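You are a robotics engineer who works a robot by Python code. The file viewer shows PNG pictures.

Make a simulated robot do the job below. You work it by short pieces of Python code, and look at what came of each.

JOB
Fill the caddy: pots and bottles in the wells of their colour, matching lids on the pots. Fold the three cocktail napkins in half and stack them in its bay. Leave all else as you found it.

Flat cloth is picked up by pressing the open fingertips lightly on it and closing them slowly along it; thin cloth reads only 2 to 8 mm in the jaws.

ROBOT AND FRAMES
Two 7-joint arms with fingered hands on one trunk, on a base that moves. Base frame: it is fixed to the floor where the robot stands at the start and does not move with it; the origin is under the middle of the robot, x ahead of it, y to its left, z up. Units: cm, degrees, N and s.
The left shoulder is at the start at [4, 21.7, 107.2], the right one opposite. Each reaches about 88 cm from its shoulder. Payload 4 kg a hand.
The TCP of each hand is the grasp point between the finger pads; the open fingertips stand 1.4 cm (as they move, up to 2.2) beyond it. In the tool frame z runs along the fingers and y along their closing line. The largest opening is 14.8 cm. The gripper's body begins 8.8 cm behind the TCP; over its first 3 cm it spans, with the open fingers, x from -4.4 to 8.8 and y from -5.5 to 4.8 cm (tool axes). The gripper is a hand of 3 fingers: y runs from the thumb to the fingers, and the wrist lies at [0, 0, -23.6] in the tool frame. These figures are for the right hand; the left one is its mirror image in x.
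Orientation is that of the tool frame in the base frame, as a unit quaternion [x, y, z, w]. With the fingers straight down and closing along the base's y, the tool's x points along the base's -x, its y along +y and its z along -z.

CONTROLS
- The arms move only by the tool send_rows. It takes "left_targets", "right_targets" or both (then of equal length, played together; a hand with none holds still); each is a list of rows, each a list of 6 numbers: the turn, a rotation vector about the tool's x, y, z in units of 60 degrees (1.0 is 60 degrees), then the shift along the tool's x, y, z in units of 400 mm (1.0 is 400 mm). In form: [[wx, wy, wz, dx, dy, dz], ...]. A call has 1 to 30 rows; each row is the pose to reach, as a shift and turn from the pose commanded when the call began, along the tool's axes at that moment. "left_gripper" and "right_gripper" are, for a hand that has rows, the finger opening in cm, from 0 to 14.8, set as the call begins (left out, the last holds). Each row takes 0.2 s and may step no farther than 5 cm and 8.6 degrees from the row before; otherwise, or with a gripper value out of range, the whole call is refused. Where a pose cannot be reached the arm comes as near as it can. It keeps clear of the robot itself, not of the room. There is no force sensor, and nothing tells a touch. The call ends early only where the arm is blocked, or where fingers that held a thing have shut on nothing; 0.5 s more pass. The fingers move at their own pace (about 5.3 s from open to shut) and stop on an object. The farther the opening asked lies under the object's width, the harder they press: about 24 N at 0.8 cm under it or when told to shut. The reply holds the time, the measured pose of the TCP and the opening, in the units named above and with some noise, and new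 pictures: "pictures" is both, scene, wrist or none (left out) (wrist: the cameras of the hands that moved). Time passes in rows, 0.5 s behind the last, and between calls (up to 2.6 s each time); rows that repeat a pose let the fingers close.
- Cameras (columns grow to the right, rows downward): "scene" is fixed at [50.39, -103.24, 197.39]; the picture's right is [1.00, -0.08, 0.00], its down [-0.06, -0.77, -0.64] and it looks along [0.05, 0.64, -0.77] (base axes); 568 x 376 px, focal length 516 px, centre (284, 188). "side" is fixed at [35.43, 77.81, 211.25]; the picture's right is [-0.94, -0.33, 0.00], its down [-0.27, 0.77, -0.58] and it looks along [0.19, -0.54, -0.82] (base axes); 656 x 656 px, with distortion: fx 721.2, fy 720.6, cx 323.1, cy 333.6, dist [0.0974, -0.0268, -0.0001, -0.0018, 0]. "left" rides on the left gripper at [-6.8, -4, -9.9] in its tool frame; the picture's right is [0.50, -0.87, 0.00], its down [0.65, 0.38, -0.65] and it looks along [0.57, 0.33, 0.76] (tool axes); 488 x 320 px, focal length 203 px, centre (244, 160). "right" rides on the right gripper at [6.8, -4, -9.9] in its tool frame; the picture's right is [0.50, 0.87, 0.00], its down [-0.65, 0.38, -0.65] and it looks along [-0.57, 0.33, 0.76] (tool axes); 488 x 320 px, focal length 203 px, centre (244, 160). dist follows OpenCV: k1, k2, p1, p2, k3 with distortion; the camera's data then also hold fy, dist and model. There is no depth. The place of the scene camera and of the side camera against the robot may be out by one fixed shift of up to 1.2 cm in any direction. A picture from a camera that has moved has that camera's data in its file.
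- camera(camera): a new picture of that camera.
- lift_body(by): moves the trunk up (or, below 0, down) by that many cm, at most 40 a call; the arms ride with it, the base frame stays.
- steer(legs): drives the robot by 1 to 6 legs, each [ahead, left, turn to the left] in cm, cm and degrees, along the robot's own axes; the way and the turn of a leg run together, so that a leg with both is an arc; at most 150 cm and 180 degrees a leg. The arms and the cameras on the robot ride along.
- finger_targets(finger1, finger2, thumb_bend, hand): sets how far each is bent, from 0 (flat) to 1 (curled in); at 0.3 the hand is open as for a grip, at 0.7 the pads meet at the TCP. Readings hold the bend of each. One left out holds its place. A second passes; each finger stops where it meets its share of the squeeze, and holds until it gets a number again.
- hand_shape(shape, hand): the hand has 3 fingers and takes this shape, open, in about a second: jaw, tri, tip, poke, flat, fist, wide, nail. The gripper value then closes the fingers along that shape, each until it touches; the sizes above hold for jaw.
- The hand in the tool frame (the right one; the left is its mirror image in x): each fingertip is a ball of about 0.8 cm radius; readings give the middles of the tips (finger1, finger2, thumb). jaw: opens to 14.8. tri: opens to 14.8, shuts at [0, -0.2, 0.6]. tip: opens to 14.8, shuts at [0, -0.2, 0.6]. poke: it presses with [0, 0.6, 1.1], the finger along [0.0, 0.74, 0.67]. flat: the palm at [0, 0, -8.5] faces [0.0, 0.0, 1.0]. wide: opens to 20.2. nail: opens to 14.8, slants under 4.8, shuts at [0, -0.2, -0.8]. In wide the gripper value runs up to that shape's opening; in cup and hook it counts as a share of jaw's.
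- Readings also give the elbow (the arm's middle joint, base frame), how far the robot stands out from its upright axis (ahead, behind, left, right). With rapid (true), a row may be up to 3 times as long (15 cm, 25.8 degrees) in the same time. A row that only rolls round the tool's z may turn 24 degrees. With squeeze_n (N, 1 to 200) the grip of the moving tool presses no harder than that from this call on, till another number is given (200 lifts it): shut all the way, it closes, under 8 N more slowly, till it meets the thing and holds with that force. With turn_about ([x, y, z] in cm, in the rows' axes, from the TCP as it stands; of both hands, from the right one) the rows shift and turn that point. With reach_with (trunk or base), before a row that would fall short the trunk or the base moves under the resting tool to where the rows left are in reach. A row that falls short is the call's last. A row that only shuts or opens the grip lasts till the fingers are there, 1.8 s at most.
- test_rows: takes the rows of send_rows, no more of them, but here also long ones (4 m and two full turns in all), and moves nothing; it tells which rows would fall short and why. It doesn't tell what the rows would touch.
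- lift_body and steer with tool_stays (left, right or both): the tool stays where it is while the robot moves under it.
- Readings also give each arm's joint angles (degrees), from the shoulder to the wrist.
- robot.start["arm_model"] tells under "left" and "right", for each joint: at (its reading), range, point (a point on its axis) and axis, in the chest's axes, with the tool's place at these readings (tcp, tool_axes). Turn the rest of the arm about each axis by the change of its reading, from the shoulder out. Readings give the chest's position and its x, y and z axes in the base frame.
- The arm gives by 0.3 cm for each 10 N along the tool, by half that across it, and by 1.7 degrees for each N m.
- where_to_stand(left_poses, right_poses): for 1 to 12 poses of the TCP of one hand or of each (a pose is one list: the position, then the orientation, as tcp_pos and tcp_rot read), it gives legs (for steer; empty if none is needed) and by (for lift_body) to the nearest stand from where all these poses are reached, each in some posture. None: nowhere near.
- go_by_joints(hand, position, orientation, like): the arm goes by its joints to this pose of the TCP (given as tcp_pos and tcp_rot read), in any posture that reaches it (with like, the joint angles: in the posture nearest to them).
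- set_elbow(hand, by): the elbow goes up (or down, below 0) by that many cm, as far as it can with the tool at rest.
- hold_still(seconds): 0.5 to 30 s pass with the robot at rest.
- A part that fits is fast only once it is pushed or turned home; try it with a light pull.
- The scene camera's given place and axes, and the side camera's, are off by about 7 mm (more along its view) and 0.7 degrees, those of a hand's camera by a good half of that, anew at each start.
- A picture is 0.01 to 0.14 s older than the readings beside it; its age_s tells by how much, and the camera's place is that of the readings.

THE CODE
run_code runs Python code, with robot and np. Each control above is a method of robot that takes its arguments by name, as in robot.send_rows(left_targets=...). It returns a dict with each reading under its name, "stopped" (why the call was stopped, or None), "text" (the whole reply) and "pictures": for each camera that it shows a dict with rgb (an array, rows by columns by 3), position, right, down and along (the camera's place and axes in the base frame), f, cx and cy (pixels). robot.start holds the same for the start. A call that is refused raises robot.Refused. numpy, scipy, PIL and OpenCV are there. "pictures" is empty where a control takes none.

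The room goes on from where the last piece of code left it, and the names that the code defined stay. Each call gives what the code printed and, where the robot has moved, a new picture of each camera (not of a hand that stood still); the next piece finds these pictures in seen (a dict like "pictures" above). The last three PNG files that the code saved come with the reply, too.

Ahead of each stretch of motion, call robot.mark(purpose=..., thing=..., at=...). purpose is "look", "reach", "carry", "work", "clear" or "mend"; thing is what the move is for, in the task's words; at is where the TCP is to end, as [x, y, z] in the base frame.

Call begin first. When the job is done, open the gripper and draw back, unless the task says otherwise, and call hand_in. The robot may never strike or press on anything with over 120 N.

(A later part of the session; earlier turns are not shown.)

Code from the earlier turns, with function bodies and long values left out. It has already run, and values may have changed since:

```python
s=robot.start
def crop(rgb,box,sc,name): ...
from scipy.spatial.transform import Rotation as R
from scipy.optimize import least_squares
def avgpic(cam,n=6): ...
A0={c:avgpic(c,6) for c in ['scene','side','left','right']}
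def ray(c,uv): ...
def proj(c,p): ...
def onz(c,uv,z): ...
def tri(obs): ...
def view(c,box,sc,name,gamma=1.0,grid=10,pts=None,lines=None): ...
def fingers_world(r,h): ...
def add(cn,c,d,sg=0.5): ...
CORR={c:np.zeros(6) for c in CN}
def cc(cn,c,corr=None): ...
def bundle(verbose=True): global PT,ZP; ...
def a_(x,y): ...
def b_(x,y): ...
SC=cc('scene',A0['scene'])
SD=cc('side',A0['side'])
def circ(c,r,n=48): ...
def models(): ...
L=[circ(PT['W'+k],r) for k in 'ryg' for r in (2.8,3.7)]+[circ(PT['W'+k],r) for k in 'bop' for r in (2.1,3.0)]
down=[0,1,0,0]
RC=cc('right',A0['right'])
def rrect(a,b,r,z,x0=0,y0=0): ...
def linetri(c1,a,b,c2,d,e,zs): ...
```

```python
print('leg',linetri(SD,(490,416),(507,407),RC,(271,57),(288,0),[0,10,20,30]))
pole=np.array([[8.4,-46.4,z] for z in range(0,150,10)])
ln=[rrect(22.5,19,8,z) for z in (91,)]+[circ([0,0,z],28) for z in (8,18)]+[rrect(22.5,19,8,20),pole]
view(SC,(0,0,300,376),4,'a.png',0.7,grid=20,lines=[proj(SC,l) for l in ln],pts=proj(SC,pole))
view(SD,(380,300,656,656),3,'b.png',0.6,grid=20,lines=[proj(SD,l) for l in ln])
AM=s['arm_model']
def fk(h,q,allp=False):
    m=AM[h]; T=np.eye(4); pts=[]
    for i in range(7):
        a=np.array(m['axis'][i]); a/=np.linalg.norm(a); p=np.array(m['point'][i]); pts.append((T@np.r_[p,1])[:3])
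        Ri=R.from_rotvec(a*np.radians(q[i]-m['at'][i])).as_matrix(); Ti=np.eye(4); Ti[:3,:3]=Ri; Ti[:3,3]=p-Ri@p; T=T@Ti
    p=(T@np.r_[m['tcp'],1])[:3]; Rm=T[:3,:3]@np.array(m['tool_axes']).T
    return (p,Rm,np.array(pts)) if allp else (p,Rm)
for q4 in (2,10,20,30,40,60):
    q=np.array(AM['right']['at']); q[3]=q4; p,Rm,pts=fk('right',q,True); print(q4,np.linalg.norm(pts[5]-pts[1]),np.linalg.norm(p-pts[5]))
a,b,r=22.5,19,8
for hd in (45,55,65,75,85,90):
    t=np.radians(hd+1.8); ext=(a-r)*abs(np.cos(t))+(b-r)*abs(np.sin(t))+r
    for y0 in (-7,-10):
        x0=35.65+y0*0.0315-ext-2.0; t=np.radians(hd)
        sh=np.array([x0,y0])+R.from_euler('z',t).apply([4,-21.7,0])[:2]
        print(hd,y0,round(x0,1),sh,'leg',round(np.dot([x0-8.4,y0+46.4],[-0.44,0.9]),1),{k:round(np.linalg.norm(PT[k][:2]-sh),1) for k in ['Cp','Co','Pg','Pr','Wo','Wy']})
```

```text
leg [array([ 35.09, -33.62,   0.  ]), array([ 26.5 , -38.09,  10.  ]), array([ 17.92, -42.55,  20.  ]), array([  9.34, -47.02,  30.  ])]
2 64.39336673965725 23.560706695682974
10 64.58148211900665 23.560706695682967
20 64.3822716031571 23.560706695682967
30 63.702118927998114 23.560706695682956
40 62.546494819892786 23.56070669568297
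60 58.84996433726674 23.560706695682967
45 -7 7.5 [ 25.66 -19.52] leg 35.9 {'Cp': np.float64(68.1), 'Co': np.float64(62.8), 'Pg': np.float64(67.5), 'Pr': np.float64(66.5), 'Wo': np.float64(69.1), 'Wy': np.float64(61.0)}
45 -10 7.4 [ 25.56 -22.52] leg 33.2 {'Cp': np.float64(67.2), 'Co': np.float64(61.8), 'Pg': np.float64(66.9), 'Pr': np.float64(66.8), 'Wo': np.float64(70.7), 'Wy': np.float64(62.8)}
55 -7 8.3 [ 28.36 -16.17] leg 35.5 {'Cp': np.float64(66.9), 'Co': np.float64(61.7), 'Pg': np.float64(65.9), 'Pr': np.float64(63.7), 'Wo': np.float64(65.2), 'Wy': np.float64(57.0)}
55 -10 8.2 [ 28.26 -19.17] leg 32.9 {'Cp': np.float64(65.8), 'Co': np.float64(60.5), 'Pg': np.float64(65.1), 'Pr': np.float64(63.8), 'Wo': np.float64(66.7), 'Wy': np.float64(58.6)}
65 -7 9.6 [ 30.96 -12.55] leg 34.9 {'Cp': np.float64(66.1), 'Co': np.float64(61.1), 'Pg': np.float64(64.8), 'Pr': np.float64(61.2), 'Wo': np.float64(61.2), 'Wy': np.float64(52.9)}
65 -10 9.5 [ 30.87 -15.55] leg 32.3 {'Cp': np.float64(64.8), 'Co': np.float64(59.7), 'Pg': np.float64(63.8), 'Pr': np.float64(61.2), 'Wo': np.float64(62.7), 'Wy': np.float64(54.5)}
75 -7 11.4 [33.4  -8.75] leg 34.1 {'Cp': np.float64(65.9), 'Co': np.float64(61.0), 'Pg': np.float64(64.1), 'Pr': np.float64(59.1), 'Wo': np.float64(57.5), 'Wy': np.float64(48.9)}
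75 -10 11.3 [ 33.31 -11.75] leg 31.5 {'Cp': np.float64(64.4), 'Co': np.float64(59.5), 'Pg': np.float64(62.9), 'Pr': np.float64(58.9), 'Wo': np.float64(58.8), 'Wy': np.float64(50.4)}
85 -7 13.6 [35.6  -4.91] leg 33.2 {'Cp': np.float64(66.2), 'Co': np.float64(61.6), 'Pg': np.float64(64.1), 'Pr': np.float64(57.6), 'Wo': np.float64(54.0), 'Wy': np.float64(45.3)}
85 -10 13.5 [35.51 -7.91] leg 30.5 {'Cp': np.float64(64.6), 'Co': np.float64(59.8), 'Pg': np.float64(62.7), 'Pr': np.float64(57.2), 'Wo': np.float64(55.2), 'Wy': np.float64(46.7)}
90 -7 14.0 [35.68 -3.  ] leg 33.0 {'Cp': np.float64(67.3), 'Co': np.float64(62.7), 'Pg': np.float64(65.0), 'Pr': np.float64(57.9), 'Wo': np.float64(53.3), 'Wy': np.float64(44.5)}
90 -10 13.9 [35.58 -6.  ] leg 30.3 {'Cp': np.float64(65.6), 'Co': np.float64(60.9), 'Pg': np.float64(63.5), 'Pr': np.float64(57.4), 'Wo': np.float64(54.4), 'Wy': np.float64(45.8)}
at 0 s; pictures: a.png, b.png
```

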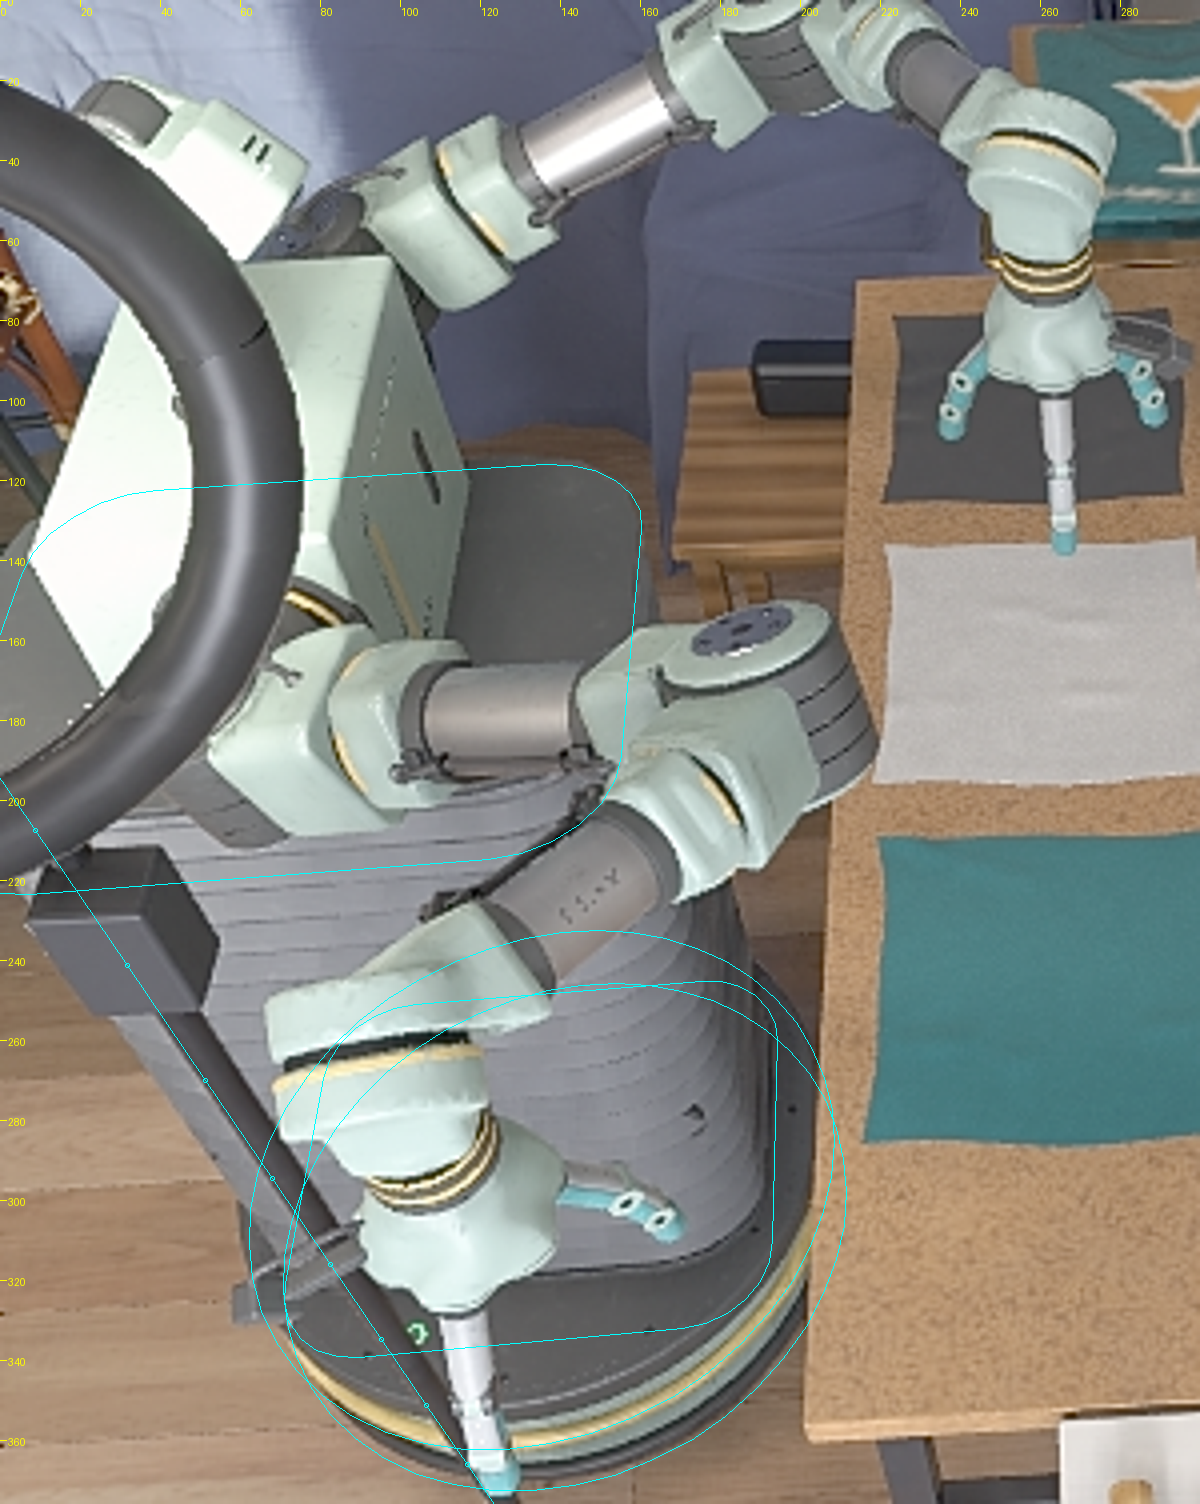

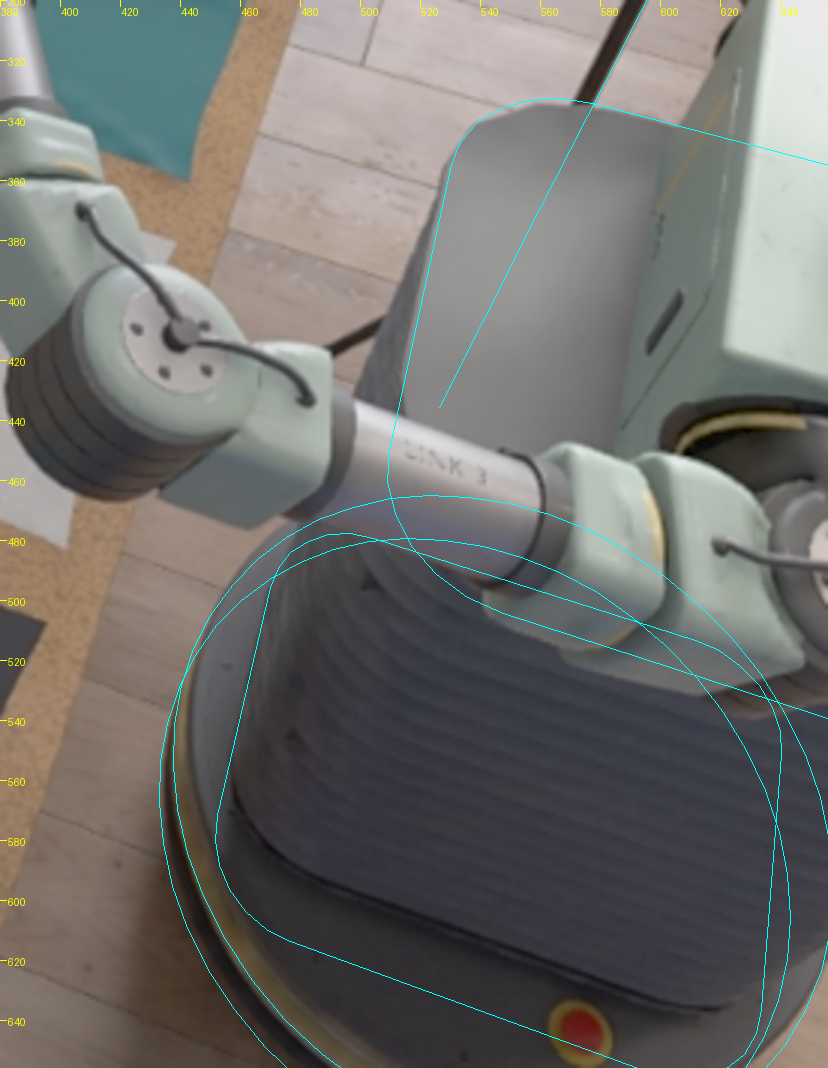

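```python
from scipy.spatial.transform import Slerp
def ori(psi,tilt=0,tdir=0):
    # fingers down, yaw psi; tilt leans the fingers toward base direction tdir
    t=np.radians(tdir); ax=np.array([np.sin(t),-np.cos(t),0])
    return R.from_rotvec(ax*np.radians(tilt))*R.from_euler('z',psi,degrees=True)*R.from_quat([0,1,0,0])
LAST=s; CMD={}
def sync(r,hs=('left','right')):
    for h in hs: CMD[h]=(np.array(r[h+'_tcp_pos'],float),R.from_quat(r[h+'_tcp_rot']))
sync(s)
def torows(start,poses):
    p0,R0=start
    return [[float(v) for v in np.r_[np.degrees((R0.inv()*Rk).as_rotvec())/60,R0.inv().apply(np.array(p)-p0)/40]] for p,Rk in poses]
def dense(start,wps,rad=3.0):
    Ps=[np.array(start[0],float)]+[np.array(w[0],float) for w in wps]; Rs=[start[1]]+[w[1] for w in wps]
    n=len(Ps); U=[];X=[]
    seg=[np.linalg.norm(Ps[i+1]-Ps[i]) for i in range(n-1)]
    def lin(u):
        i=min(int(u),n-2); return Ps[i]+(Ps[i+1]-Ps[i])*(u-i)
    U=np.linspace(0,n-1,200*(n-1)+1); X=np.array([lin(u) for u in U])
    for i in range(1,n-1):
        ra=rad[i-1] if hasattr(rad,'__len__') else rad
        if ra<=0 or min(seg[i-1],seg[i])<1e-6: continue
        a=min(ra/seg[i-1],0.5 if i>1 else 0.9); b=min(ra/seg[i],0.5 if i<n-2 else 0.9)
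        A,B=lin(i-a),lin(i+b); m=(U>=i-a)&(U<=i+b); u=U[m]
        t=np.where(u<i,0.5*(u-(i-a))/a,0.5+0.5*(u-i)/b)[:,None]
        X[m]=(1-t)**2*A+2*t*(1-t)*Ps[i]+t*t*B
    return U,X,Slerp(np.arange(n),R.concatenate(Rs))(U)
def timing(ds,v,v0,v1,acc):
    S=np.r_[0,np.cumsum(ds)]; L=S[-1]
    vel=np.minimum(v,np.minimum(np.sqrt(v0**2+2*acc*S),np.sqrt(v1**2+2*acc*(L-S))))
    T=np.r_[0,np.cumsum(ds/(0.5*(vel[1:]+vel[:-1])))]; N=max(1,int(np.ceil(T[-1])))
    return np.interp(np.arange(1,N+1)*T[-1]/N,T,np.arange(len(S)))
def steplen(X,Q,v,w=7.5):
    return np.maximum(np.linalg.norm(np.diff(X,axis=0),axis=1),np.degrees((Q[:-1].inv()*Q[1:]).magnitude())*v/w)+1e-9
def pick(X,Q,idx):
    n=len(X); q=Slerp(np.arange(n),Q)(np.clip(idx,0,n-1))
    return [(np.array([np.interp(i,np.arange(n),X[:,k]) for k in range(3)]),q[j]) for j,i in enumerate(idx)]
def plan(start,wps,v=4.2,v0=0.8,v1=0.5,acc=1.0,rad=3.0):
    U,X,Q=dense(start,wps,rad); return pick(X,Q,timing(steplen(X,Q,v),v,v0,v1,acc))
def show(r,hs):
    for h in hs:
        p=np.array(r[h+'_tcp_pos']); e=p-CMD[h][0]; er=np.degrees((CMD[h][1].inv()*R.from_quat(r[h+'_tcp_rot'])).magnitude())
        print(f"t={r['time']} {h} tcp {p} err {e} {er:.1f}deg open {r[h+'_opening']} bend {r[h+'_bend']} q {r[h+'_joint angles']} stop={r['stopped']}")
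def send(poses,grip=None,quiet=False,**kw):
    # poses: {hand:[(p,R),...]}
    global LAST
    n=len(next(iter(poses.values())))
    for i in range(0,n,30):
        a=dict(kw)
        for h,ps in poses.items():
            a[h+'_targets']=torows(CMD[h],ps[i:i+30])
            if grip and grip.get(h) is not None and i==0: a[h+'_gripper']=grip[h]
        r=robot.send_rows(**a); LAST=r
        for h,ps in poses.items(): CMD[h]=ps[i:i+30][-1]
        if r['stopped']:
            show(r,poses); print(r['text']); sync(r,poses); return r
    if not quiet: show(r,poses)
    return r
def go(h,wps,grip=None,hold=0,v=4.2,v0=0.8,v1=0.5,acc=1.0,rad=3.0,**kw):
    ps=plan(CMD[h],wps,v,v0,v1,acc,rad); ps+=[ps[-1]]*hold
    return send({h:ps},{h:grip},**kw)
def grip(h,g,n=1,**kw): return send({h:[CMD[h]]*n},{h:g},**kw)
def tocur(stand,p,Q):
    # the pose that, from the present stand, is the same to the arm as (p,Q) would be from 'stand'
    x,y,hd=LAST['robot x, y, heading']; Rr=R.from_euler('z',hd-stand[2],degrees=True)
    return Rr.apply(np.array(p)-[stand[0],stand[1],0])+[x,y,0],Rr*Q
st=(13,-9.3,72)
def T(h,wps,stand=None):
    ps=[tocur(stand,*w) for w in wps] if stand else wps
    return robot.test_rows(**{h+'_targets':torows(CMD[h],ps)})['text']
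print(T('right',[([83.8,-43.2,97],ori(26)),([83.8,-43.2,86.9],ori(26)),([83.8,-43.2,95],ori(26)),([86.3,13.6,95],ori(32)),([86.3,13.6,87],ori(32)),([86.3,13.6,95.5],ori(32)),([89.3,-43.6,95.5],ori(-13)),([89.3,-43.6,87],ori(-13)),([89.3,-43.6,95],ori(-13)),([86.7,6.2,95],ori(32))],st))
print(T('right',[([69.9,-41.9,96],ori(32)),([69.9,-41.9,86.9],ori(32)),([90.7,-37.5,92],ori(32)),([90.7,-37.5,85],ori(32)),([77.3,5.8,95],ori(32)),([77.1,13.3,85],ori(32)),([83.4,-16,83],ori(32))],st))
```

```text
every row is in reach
right fingertips at the last pose, as now bent (base frame): [[34.8, -57.1, 94.6], [45.7, -66.3, 94.6], [32.4, -71.1, 94.6]]
every row is in reach
right fingertips at the last pose, as now bent (base frame): [[12.7, -60.9, 82.5], [23.6, -70.0, 82.6], [10.3, -74.9, 82.6]]
at 0 s; pictures: scene, side
```

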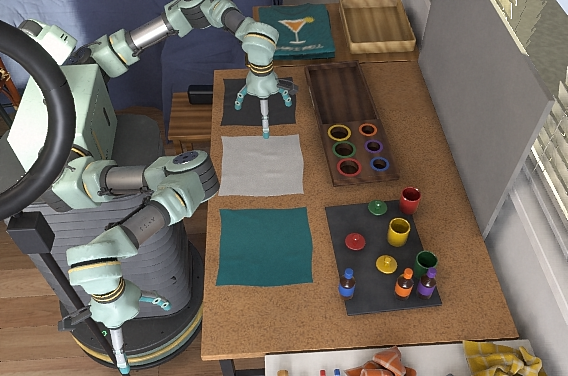

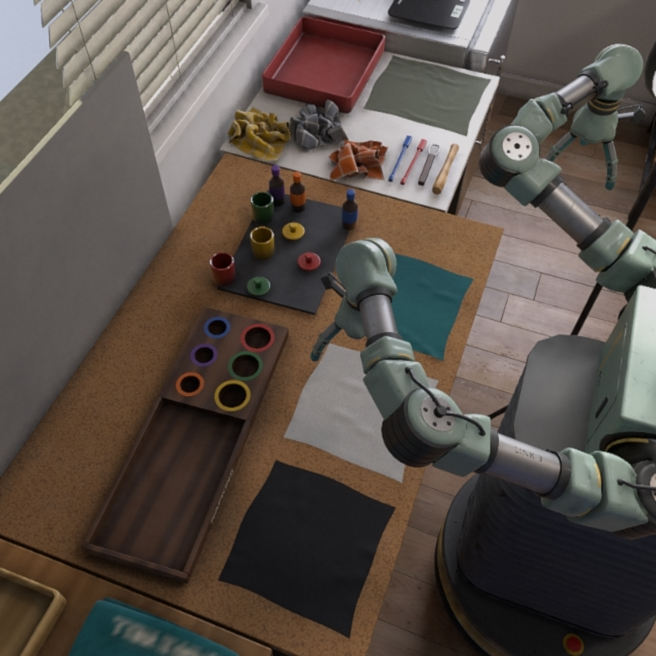

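```python
robot.mark(purpose='reach',thing='orange bottle',at=[73.4,-5.2,102])
d=R.from_euler('z',-72,degrees=True).apply([13,-9.3,0])
r=robot.steer(legs=[[0,0,72],[float(d[0]),float(d[1]),0]]); LAST=r; sync(r); print(r['text'])
```

```text
time: 5.4
left_tcp_pos: [23.81, 43.62, 100.83]
left_tcp_rot: [-0.593, 0.805, -0.001, -0.001]
left_opening: 14.8
left_shape: jaw
left_bend: [0.3, 0.3, 0.3]
left_fingertips: [[-7.15, 4.09, 0.65], [7.15, 4.02, 0.6], [-0.01, -8.19, 0.58]]
left_joint angles: [113.1, 15.0, -96.1, 76.7, -107.5, 116.8, -67.6]
left_elbow: [-2.9, 35.0, 121.1]
right_tcp_pos: [73.23, -4.01, 102.11]
right_tcp_rot: [-0.593, 0.805, 0.0, -0.001]
right_opening: 14.8
right_shape: jaw
right_bend: [0.3, 0.3, 0.3]
right_fingertips: [[7.06, 4.1, 0.52], [-7.11, 4.15, 0.55], [0.05, -8.23, 0.61]]
right_joint angles: [108.7, 13.7, 66.9, 108.4, 22.3, 125.9, -82.5]
right_elbow: [55.4, 16.2, 119.5]
trunk travel left (down, up): [-24.2, 26.4]
robot x, y, heading: [12.76, -8.75, 72.7]
stands out: [63.0, 28.0, 35.0, 65.0]
chest position: [13.19, -8.53, 107.16]
chest axes: [[0.2968, 0.9549, -0.0047], [-0.9549, 0.2968, 0.0006], [0.002, 0.0043, 1.0]]
at 5 s; pictures: scene, right, left, side
```

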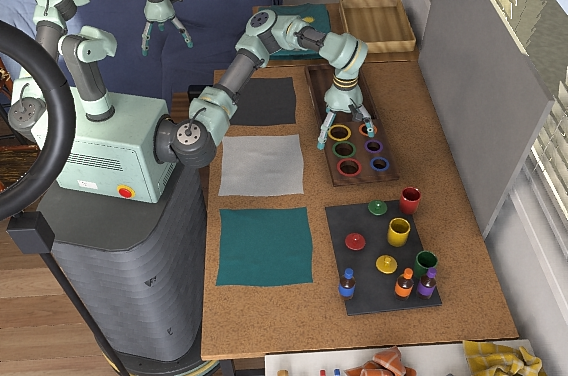

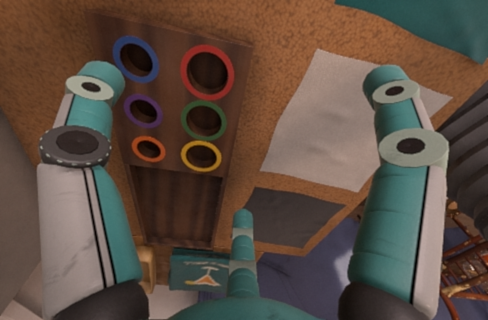

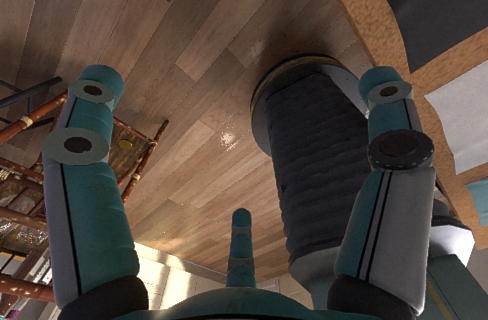

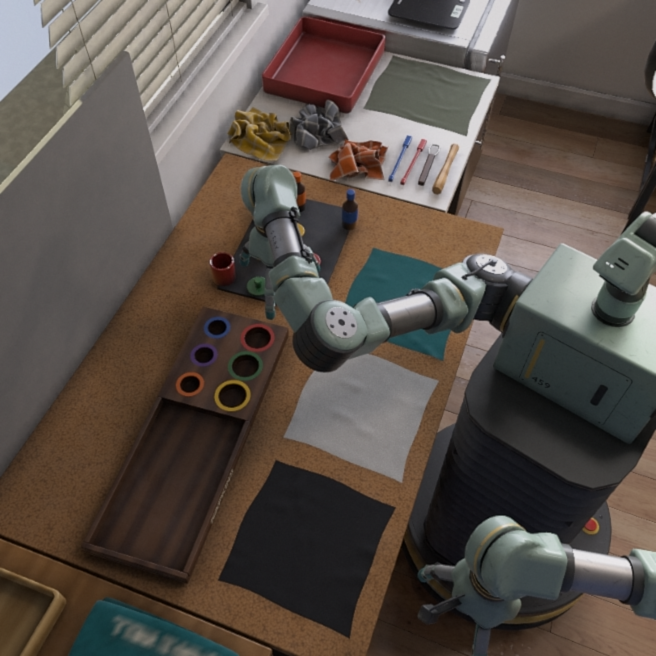

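```python
from scipy.ndimage import map_coordinates, gaussian_filter
def avgpic(cam,n=6):
    acc=None; meta={k:[] for k in ('position','right','down','along')}
    for i in range(n):
        r=robot.camera(camera=cam); p=r['pictures'][cam]
        acc=p['rgb'].astype(float) if acc is None else acc+p['rgb']
        for k in meta: meta[k].append(p[k])
    p=dict(p); p['rgb']=np.clip(acc/n+0.5,0,255).astype(np.uint8); p['frgb']=acc/n
    for k in meta: p[k]=np.mean(meta[k],0)
    return p
def samp(c,uv):
    img=c.get('frgb',c['rgb']).astype(float)
    return np.stack([map_coordinates(img[...,k],[uv[...,1]-0.5,uv[...,0]-0.5],order=1,mode='nearest') for k in range(3)],-1)
def fitcirc(c,ctr,rad,w=0.35,arc=None,fixr=False,it=3,n=60):
    ctr=np.array(ctr,float); th=np.linspace(0,2*np.pi,n,endpoint=False) if arc is None else np.radians(np.linspace(arc[0],arc[1],n))
    D=np.stack([np.cos(th),np.sin(th),0*th],1)
    for _ in range(it):
        ds=np.linspace(-w,w,41); X=ctr+(rad+ds)[None,:,None]*D[:,None,:]
        I=samp(c,proj(c,X)); G=np.linalg.norm(np.gradient(gaussian_filter(I,(0,2,0)),axis=1),axis=2)
        G=np.maximum(G-0.5*G.max(1,keepdims=True),0); rr=rad+(G*ds).sum(1)/(G.sum(1)+1e-9)
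        E=ctr[:2]+rr[:,None]*D[:,:2]
        f=lambda x:np.linalg.norm(E-x[:2],axis=1)-(rad if fixr else x[2])
        so=least_squares(f,np.r_[ctr[:2],rad],loss='cauchy',f_scale=0.04); ctr[:2]=so.x[:2]
        if not fixr: rad=so.x[2]
    return ctr,rad,np.median(np.abs(so.fun))
H1=avgpic('right'); C=cc('right',H1); L=[]
for k in 'rygbpo':
    ro,ri=(3.7,2.75) if k in 'ryg' else (2.95,2.0)
    a=fitcirc(C,PT['W'+k],ro); b=fitcirc(C,a[0],ri,w=0.3)
    print(k,PT['W'+k],a,b); L+=[circ(a[0],a[1]),circ(b[0],b[1])]
view(C,(85,5,265,185),6,'a.png',0.6,lines=[proj(C,l) for l in L])
view(C,(200,0,488,280),4,'b.png',0.7,grid=20,pts=[proj(C,PT[k]) for k in ['wFR','wFL','wNR','wNL','kFR','kFL','kNR','kNL','tFL','tNL']])
```

```text
r [77.62 -1.66 83.54] (array([77.67, -1.46, 83.54]), np.float64(3.6611181566786932), np.float64(0.011277812327690873)) (array([77.67, -1.48, 83.54]), np.float64(2.8153409540357), np.float64(0.006780055115073402))
y [77.09 13.3  83.54] (array([77.08, 13.53, 83.54]), np.float64(3.7019280518231086), np.float64(0.02078763930019556)) (array([77.08, 13.53, 83.54]), np.float64(2.7996385347915353), np.float64(0.011009825214441493))
g [77.34  5.84 83.55] (array([77.37,  6.02, 83.55]), np.float64(3.6591610716773246), np.float64(0.027893264371084303)) (array([77.37,  6.  , 83.55]), np.float64(2.812183912319621), np.float64(0.011689930195297515))
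b [86.96 -1.29 83.54] (array([86.97, -1.08, 83.54]), np.float64(2.8795454233110505), np.float64(0.014390356705068497)) (array([86.96, -1.1 , 83.54]), np.float64(2.0183769061586903), np.float64(0.010037291561911132))
p [86.67  6.15 83.53] (array([86.69,  6.43, 83.53]), np.float64(2.8854488453194866), np.float64(0.01966411354287856)) (array([86.68,  6.41, 83.53]), np.float64(2.0086039641378535), np.float64(0.010484950940246263))
o [86.34 13.63 83.55] (array([86.39, 13.93, 83.55]), np.float64(2.8976407597629206), np.float64(0.019984503165364487)) (array([86.38, 13.94, 83.55]), np.float64(2.002277520200641), np.float64(0.011336214919863363))
at 5 s; pictures: a.png, b.png
```

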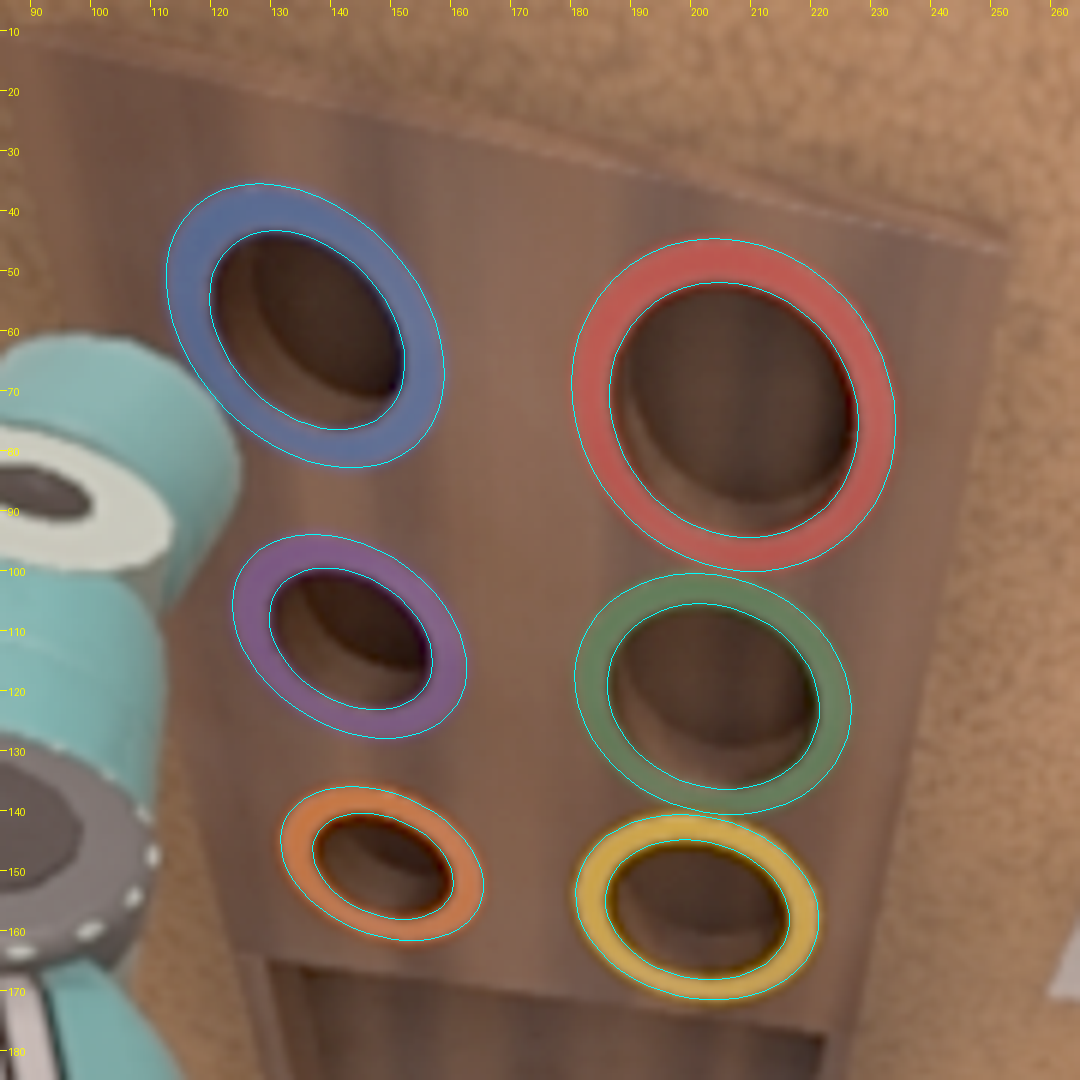

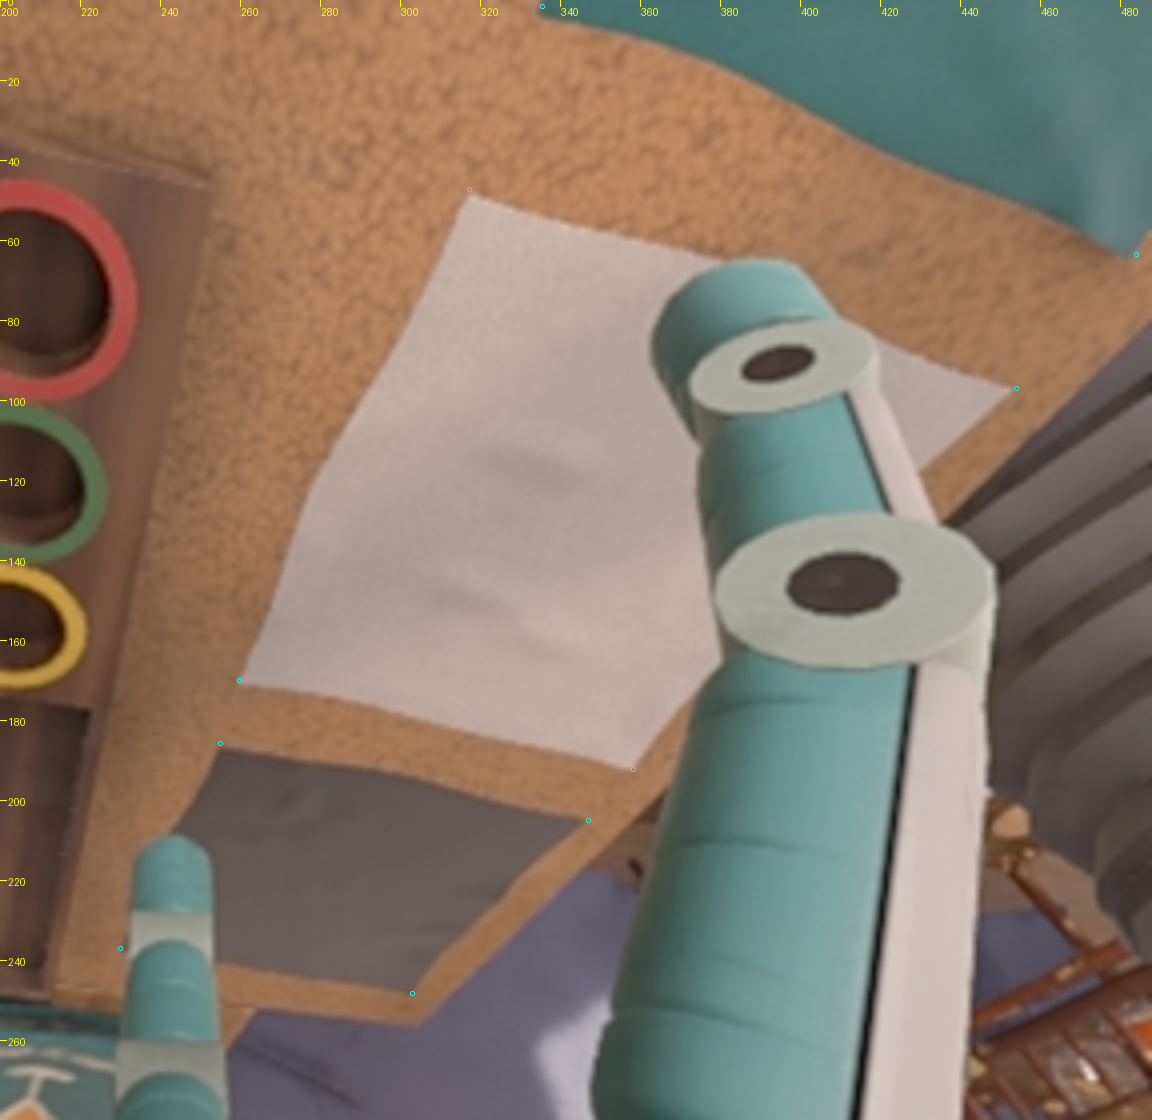

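```python
ob={}
for k in 'rygbpo':
    ro,ri=(3.67,2.8) if k in 'ryg' else (2.88,2.0)
    a=fitcirc(C,PT['W'+k],ro); b=fitcirc(C,a[0],ri,w=0.3); ob['W'+k]=proj(C,(a[0]+b[0])/2)
add('right',H1,ob,0.25)
add('right',H1,dict(wFR=(317.2,48.3),wFL=(259.8,170.8),wNL=(358.3,192.4),wNR=(454,97.2),kFR=(255.2,186.6),kNR=(346.7,205.2),kNL=(303,248.2)),0.6)
bundle(False); print({k:PT[k] for k in PT if k[0] in 'CWP'},CORR,ZP)
p=PT['Co']
robot.mark(purpose='reach',thing='orange bottle',at=[p[0],p[1],86.9])
r=go('right',[([p[0]-1,p[1]+6,98.5],ori(28)),([p[0],p[1],95.5],ori(26))],grip=6.2,rad=5)
print(r['right_fingertips'])
```

```text
{'Cb': array([ 69.88, -41.9 ,  92.13]), 'Co': array([ 83.77, -43.18,  92.06]), 'Cp': array([ 89.34, -43.55,  92.08]), 'Pg': array([ 90.72, -37.48,  87.  ]), 'Pr': array([ 92.03, -16.37,  86.99]), 'Py': array([ 86.41, -26.7 ,  87.  ]), 'Wb': array([86.9 , -1.2 , 83.55]), 'Wg': array([77.33,  5.89, 83.56]), 'Wo': array([86.31, 13.75, 83.58]), 'Wp': array([86.61,  6.27, 83.55]), 'Wr': array([77.63, -1.58, 83.55]), 'Wy': array([77.05, 13.38, 83.56])} {'scene': array([-0.49, -0.14, -0.3 ,  0.26, -0.07,  0.69]), 'side': array([-0.2 , -0.19,  0.19, -0.13,  0.23, -0.02]), 'left': array([ 0.14,  0.09, -0.24, -0.08,  0.17, -0.08]), 'right': array([ 0.22, -0.02, -0.1 , -0.14,  0.21, -0.56])} {'table': np.float64(80.18960262296284), 'ring': np.float64(83.55725394665943)}
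t=9.1 right tcp [ 83.68 -43.3   95.6 ] err [-0.09 -0.12  0.1 ] 0.3deg open 6.26 bend [0.53, 0.53, 0.53] q [119.1, 80.9, 42.3, 58.2, 43.6, 138.8, -56.5] stop=None
[[3.32, 1.95, 0.66], [-3.37, 2.06, 0.59], [0.0, -3.95, 0.69]]
at 9 s; pictures: scene, right, side
```

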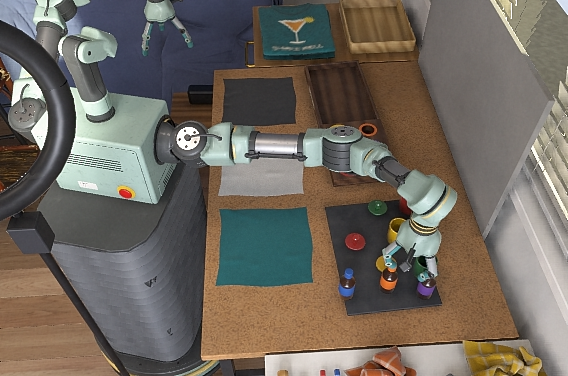

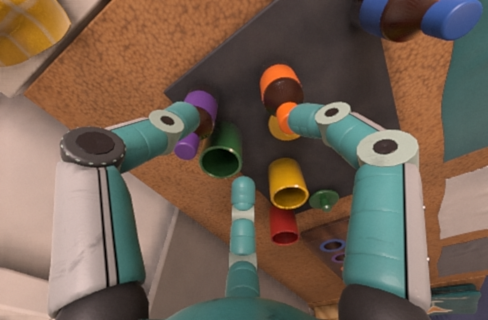

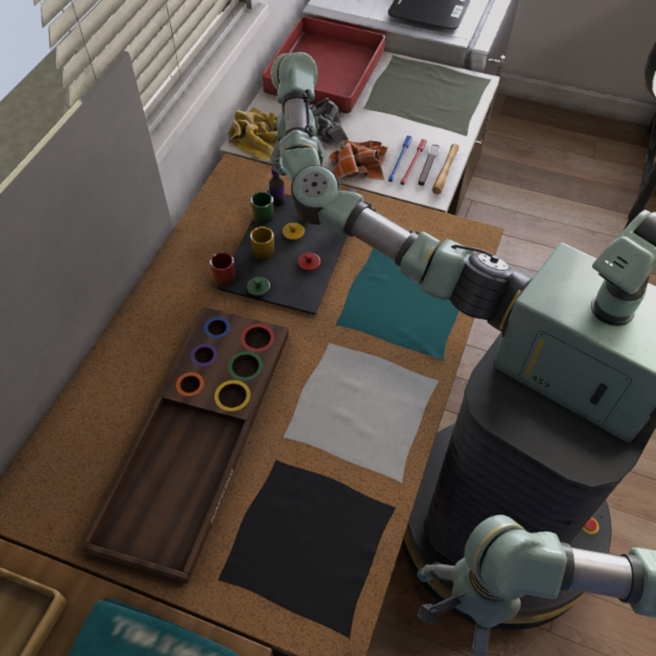

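```python
H2=avgpic('right'); S2=avgpic('scene',4); D2=avgpic('side',3)
C=cc('right',H2); SC2=cc('scene',S2); SD2=cc('side',D2)
view(SC2,(335,180,455,315),9,'a.png',0.7,grid=5,lines=[proj(SC2,l) for l in models()])
view(C,(130,0,488,260),4,'b.png',0.6,grid=20,lines=[proj(C,l) for l in models()])
view(SD2,(205,130,365,305),7,'c.png',0.6,grid=10)
print(r['text'])
```

```text
time: 9.1
left_tcp_pos: [23.89, 43.55, 100.85]
left_tcp_rot: [-0.593, 0.805, -0.001, -0.001]
left_opening: 14.8
left_shape: jaw
left_bend: [0.3, 0.3, 0.3]
left_fingertips: [[-7.15, 4.09, 0.65], [7.15, 4.02, 0.6], [-0.01, -8.19, 0.58]]
left_joint angles: [113.1, 15.0, -96.2, 76.3, -107.5, 116.8, -68.0]
left_elbow: [-2.9, 35.0, 121.0]
right_tcp_pos: [83.68, -43.3, 95.6]
right_tcp_rot: [-0.227, 0.974, -0.001, 0.001]
right_opening: 6.26
right_shape: jaw
right_bend: [0.53, 0.53, 0.53]
right_fingertips: [[3.32, 1.95, 0.66], [-3.37, 2.06, 0.59], [0.0, -3.95, 0.69]]
right_joint angles: [119.1, 80.9, 42.3, 58.2, 43.6, 138.8, -56.5]
right_elbow: [70.2, -20.3, 111.0]
right joints allow a turn about the tool's z of: [240.0, -150.0]
trunk travel left (down, up): [-24.2, 26.4]
robot x, y, heading: [12.76, -8.75, 72.7]
stands out: [63.0, 28.0, 35.0, 84.0]
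chest position: [13.32, -8.78, 107.12]
chest axes: [[0.297, 0.9549, -0.0028], [-0.9549, 0.297, 0.0025], [0.0032, 0.0019, 1.0]]
at 9 s; pictures: a.png, b.png, c.png
```

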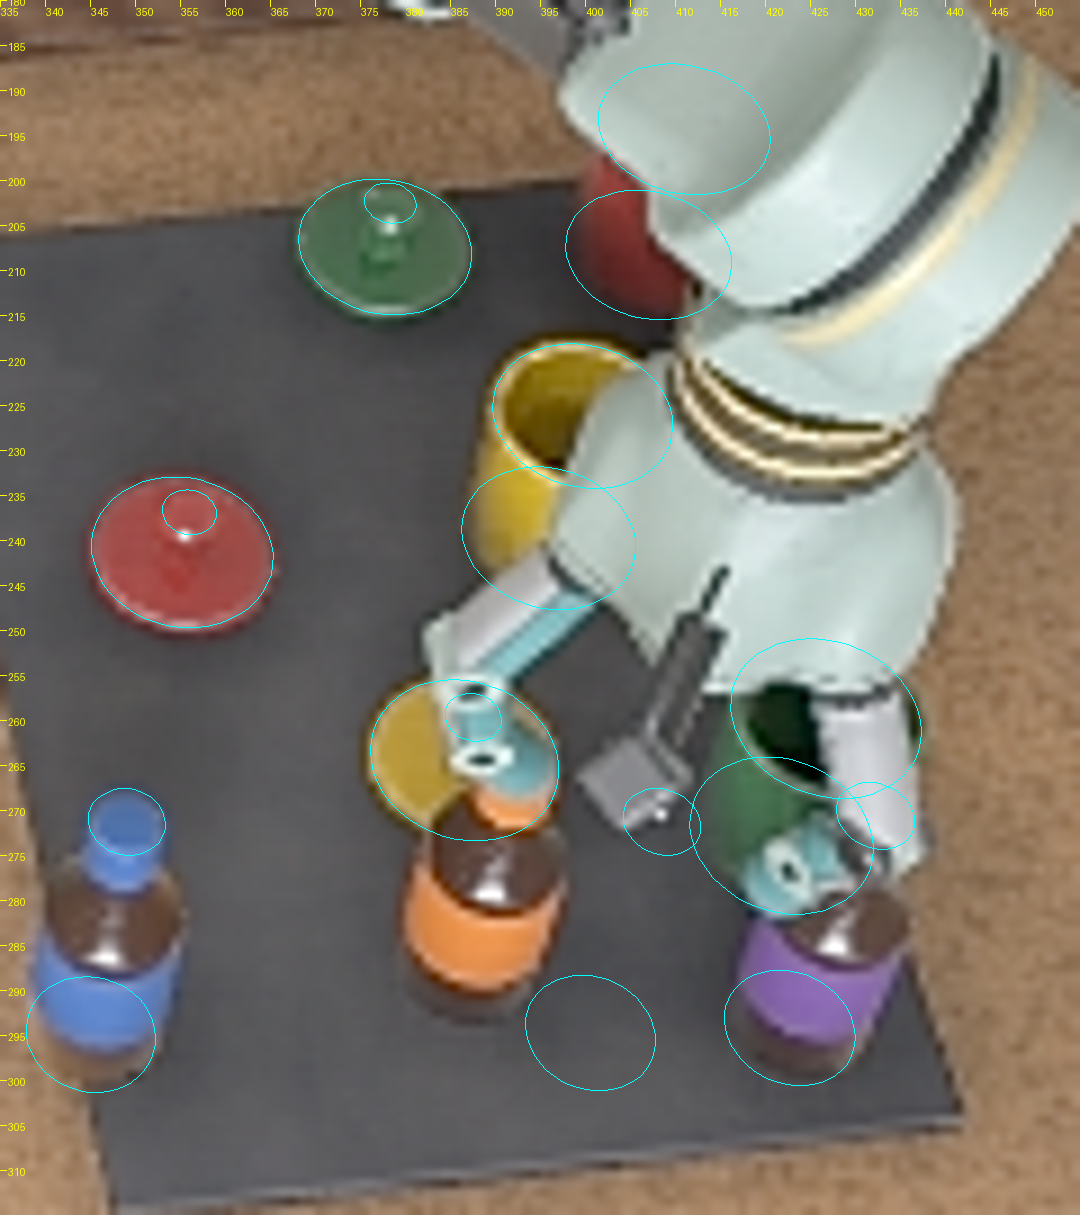

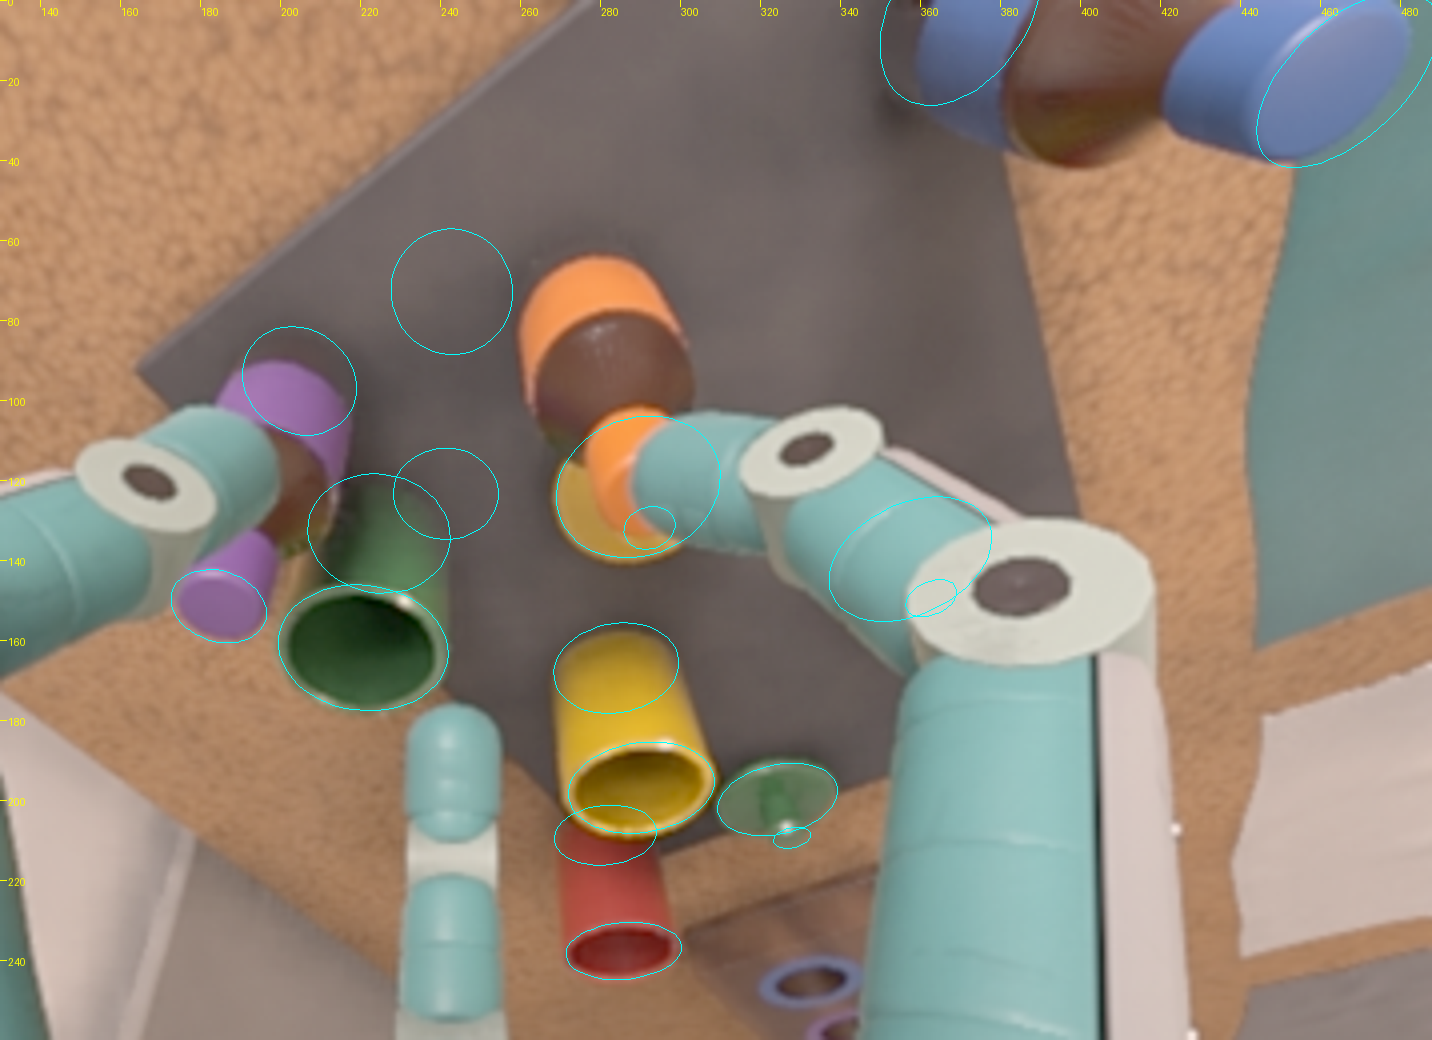

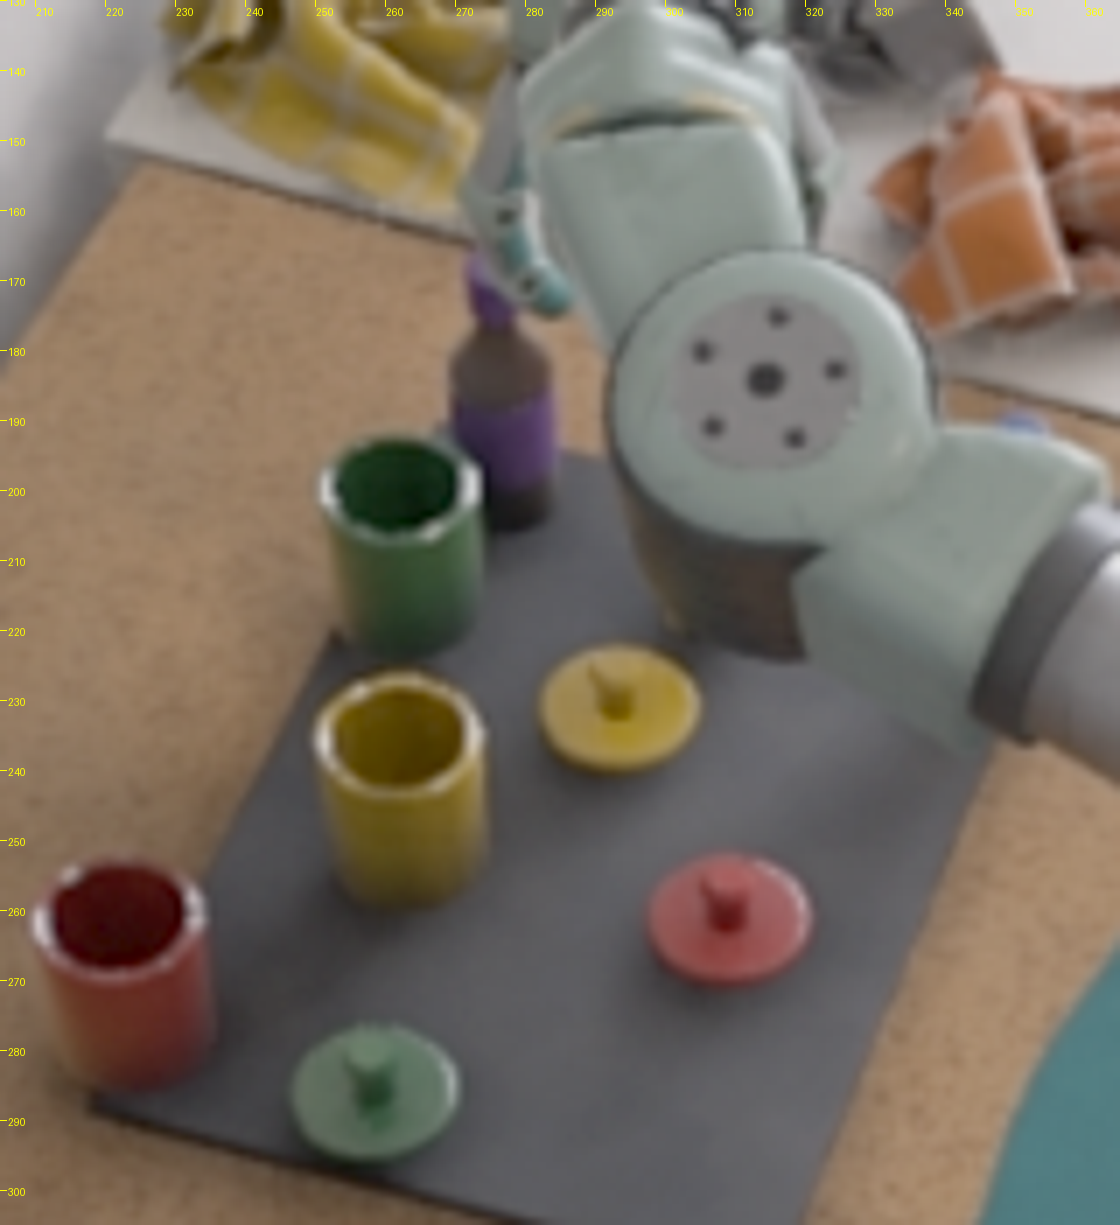

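```python
# label edges of the bottles, from the start pictures
for z in (86.6,87.0,87.4,87.8):
    p=PT['Co']; print(z,fitcirc(cc('scene',A0['scene']),[p[0],p[1],z],1.82,w=0.5,arc=(200,300),fixr=True)[0],fitcirc(cc('side',A0['side']),[p[0],p[1],z],1.82,w=0.5,arc=(70,160),fixr=True)[0])
for z in (82.2,82.6,83.0):
    p=PT['Co']; print(z,fitcirc(cc('scene',A0['scene']),[p[0],p[1],z],1.82,w=0.5,arc=(200,300),fixr=True)[0],fitcirc(cc('side',A0['side']),[p[0],p[1],z],1.82,w=0.5,arc=(70,160),fixr=True)[0])
for z in (86.6,87.0,87.4,87.8):
    g=onz(C,(283.5,96),z); a=fitcirc(C,g,1.82,w=0.3,arc=(190,330),fixr=True); print(z,a,fitcirc(SC2,a[0],1.82,w=0.5,arc=(200,300),fixr=True))
for k,rr in [('Pg',2.6),('Py',2.6),('Pr',2.6),('Cp',1.0),('Lg',2.7)]: print(k,PT[k],fitcirc(C,PT[k],rr,w=0.25), fitcirc(C,PT[k],rr-0.35,w=0.2) if k[0]=='P' else '')
```

```text
86.6 [ 83.95 -43.05  86.6 ] [ 83.96 -43.78  86.6 ]
87.0 [ 83.83 -43.26  87.  ] [ 83.81 -43.39  87.  ]
87.4 [ 83.71 -43.47  87.4 ] [ 83.66 -43.01  87.4 ]
87.8 [ 83.59 -43.68  87.8 ] [ 83.51 -42.63  87.8 ]
82.2 [ 84.13 -42.74  82.2 ] [ 83.47 -42.34  82.2 ]
82.6 [ 84.02 -42.95  82.6 ] [ 84.04 -44.06  82.6 ]
83.0 [ 83.9  -43.15  83.  ] [ 83.88 -43.7   83.  ]
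86.6 (array([ 80.61, -40.89,  86.6 ]), 1.82, np.float64(0.013116362008895988)) (array([ 80.71, -40.81,  86.6 ]), 1.82, np.float64(0.036733672503870496))
87.0 (array([ 80.58, -41.03,  87.  ]), 1.82, np.float64(0.01016883451426076)) (array([ 80.6 , -41.02,  87.  ]), 1.82, np.float64(0.03653172372126601))
87.4 (array([ 80.56, -41.18,  87.4 ]), 1.82, np.float64(0.007312600248949419)) (array([ 80.49, -41.24,  87.4 ]), 1.82, np.float64(0.03500570155313221))
87.8 (array([ 80.54, -41.33,  87.8 ]), 1.82, np.float64(0.007704389016794155)) (array([ 80.38, -41.46,  87.8 ]), 1.82, np.float64(0.03494269454594168))
Pg [ 90.72 -37.48  87.  ] (array([ 90.6 , -37.46,  87.  ]), np.float64(2.4916137052468206), np.float64(0.03703042663861611)) (array([ 90.8 , -37.47,  87.  ]), np.float64(2.297641080884204), np.float64(0.018397538636731436))
Py [ 86.41 -26.7   87.  ] (array([ 86.58, -26.48,  87.  ]), np.float64(2.526963676936684), np.float64(0.025465323221436797)) (array([ 86.48, -26.76,  87.  ]), np.float64(2.2716372450750906), np.float64(0.02306402709158184))
Pr [ 92.03 -16.37  86.99] (array([ 92.12, -16.39,  86.99]), np.float64(2.3133252937666833), np.float64(0.02755834017006009)) (array([ 92.14, -16.41,  86.99]), np.float64(2.258035073545523), np.float64(0.019965692325074613))
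Cp [ 89.34 -43.55  92.08] (array([ 89.3 , -43.53,  92.08]), np.float64(0.92643532157476), np.float64(0.015604399804941382)) 
Lg [ 83.45 -16.16  81.91] (array([ 83.51, -16.31,  81.91]), np.float64(2.7557930534742634), np.float64(0.02741809153082264))
at 9 s; pictures: none, as the robot has not moved
```

```python
p=np.array([80.57,-41.08,0])
robot.mark(purpose='reach',thing='orange bottle',at=[p[0],p[1],86.9])
r=go('right',[([p[0],p[1],95.0],ori(28)),([p[0],p[1],86.9],ori(30))],v=2.5,rad=1.5)
print(r['right_fingertips'])
H3=avgpic('right',3); C=cc('right',H3)
L=[circ([p[0],p[1],z],rr) for z,rr in [(87.15,1.82),(83.2,1.82),(92.07,0.95)]]
view(C,(120,40,370,300),4,'a.png',0.6,grid=20,lines=[proj(C,l) for l in L+models()])
print(fitcirc(C,[p[0],p[1],87.15],1.82,w=0.3,arc=(200,280),fixr=True),fitcirc(C,[p[0],p[1],92.07],0.95,w=0.25))
```

```text
t=10.9 right tcp [ 80.49 -41.18  87.06] err [-0.08 -0.1   0.16] 0.2deg open 6.26 bend [0.53, 0.53, 0.53] q [107.6, 72.5, 74.2, 76.8, 49.2, 109.9, -52.7] stop=None
[[3.32, 1.95, 0.66], [-3.48, 1.95, 0.6], [0.0, -3.95, 0.69]]
(array([ 80.45, -41.13,  87.15]), 1.82, np.float64(0.0033953861515559902)) (array([ 80.42, -41.2 ,  92.07]), np.float64(0.9004958510165918), np.float64(0.037233009044160936))
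at 11 s; pictures: scene, right, side, a.png
```

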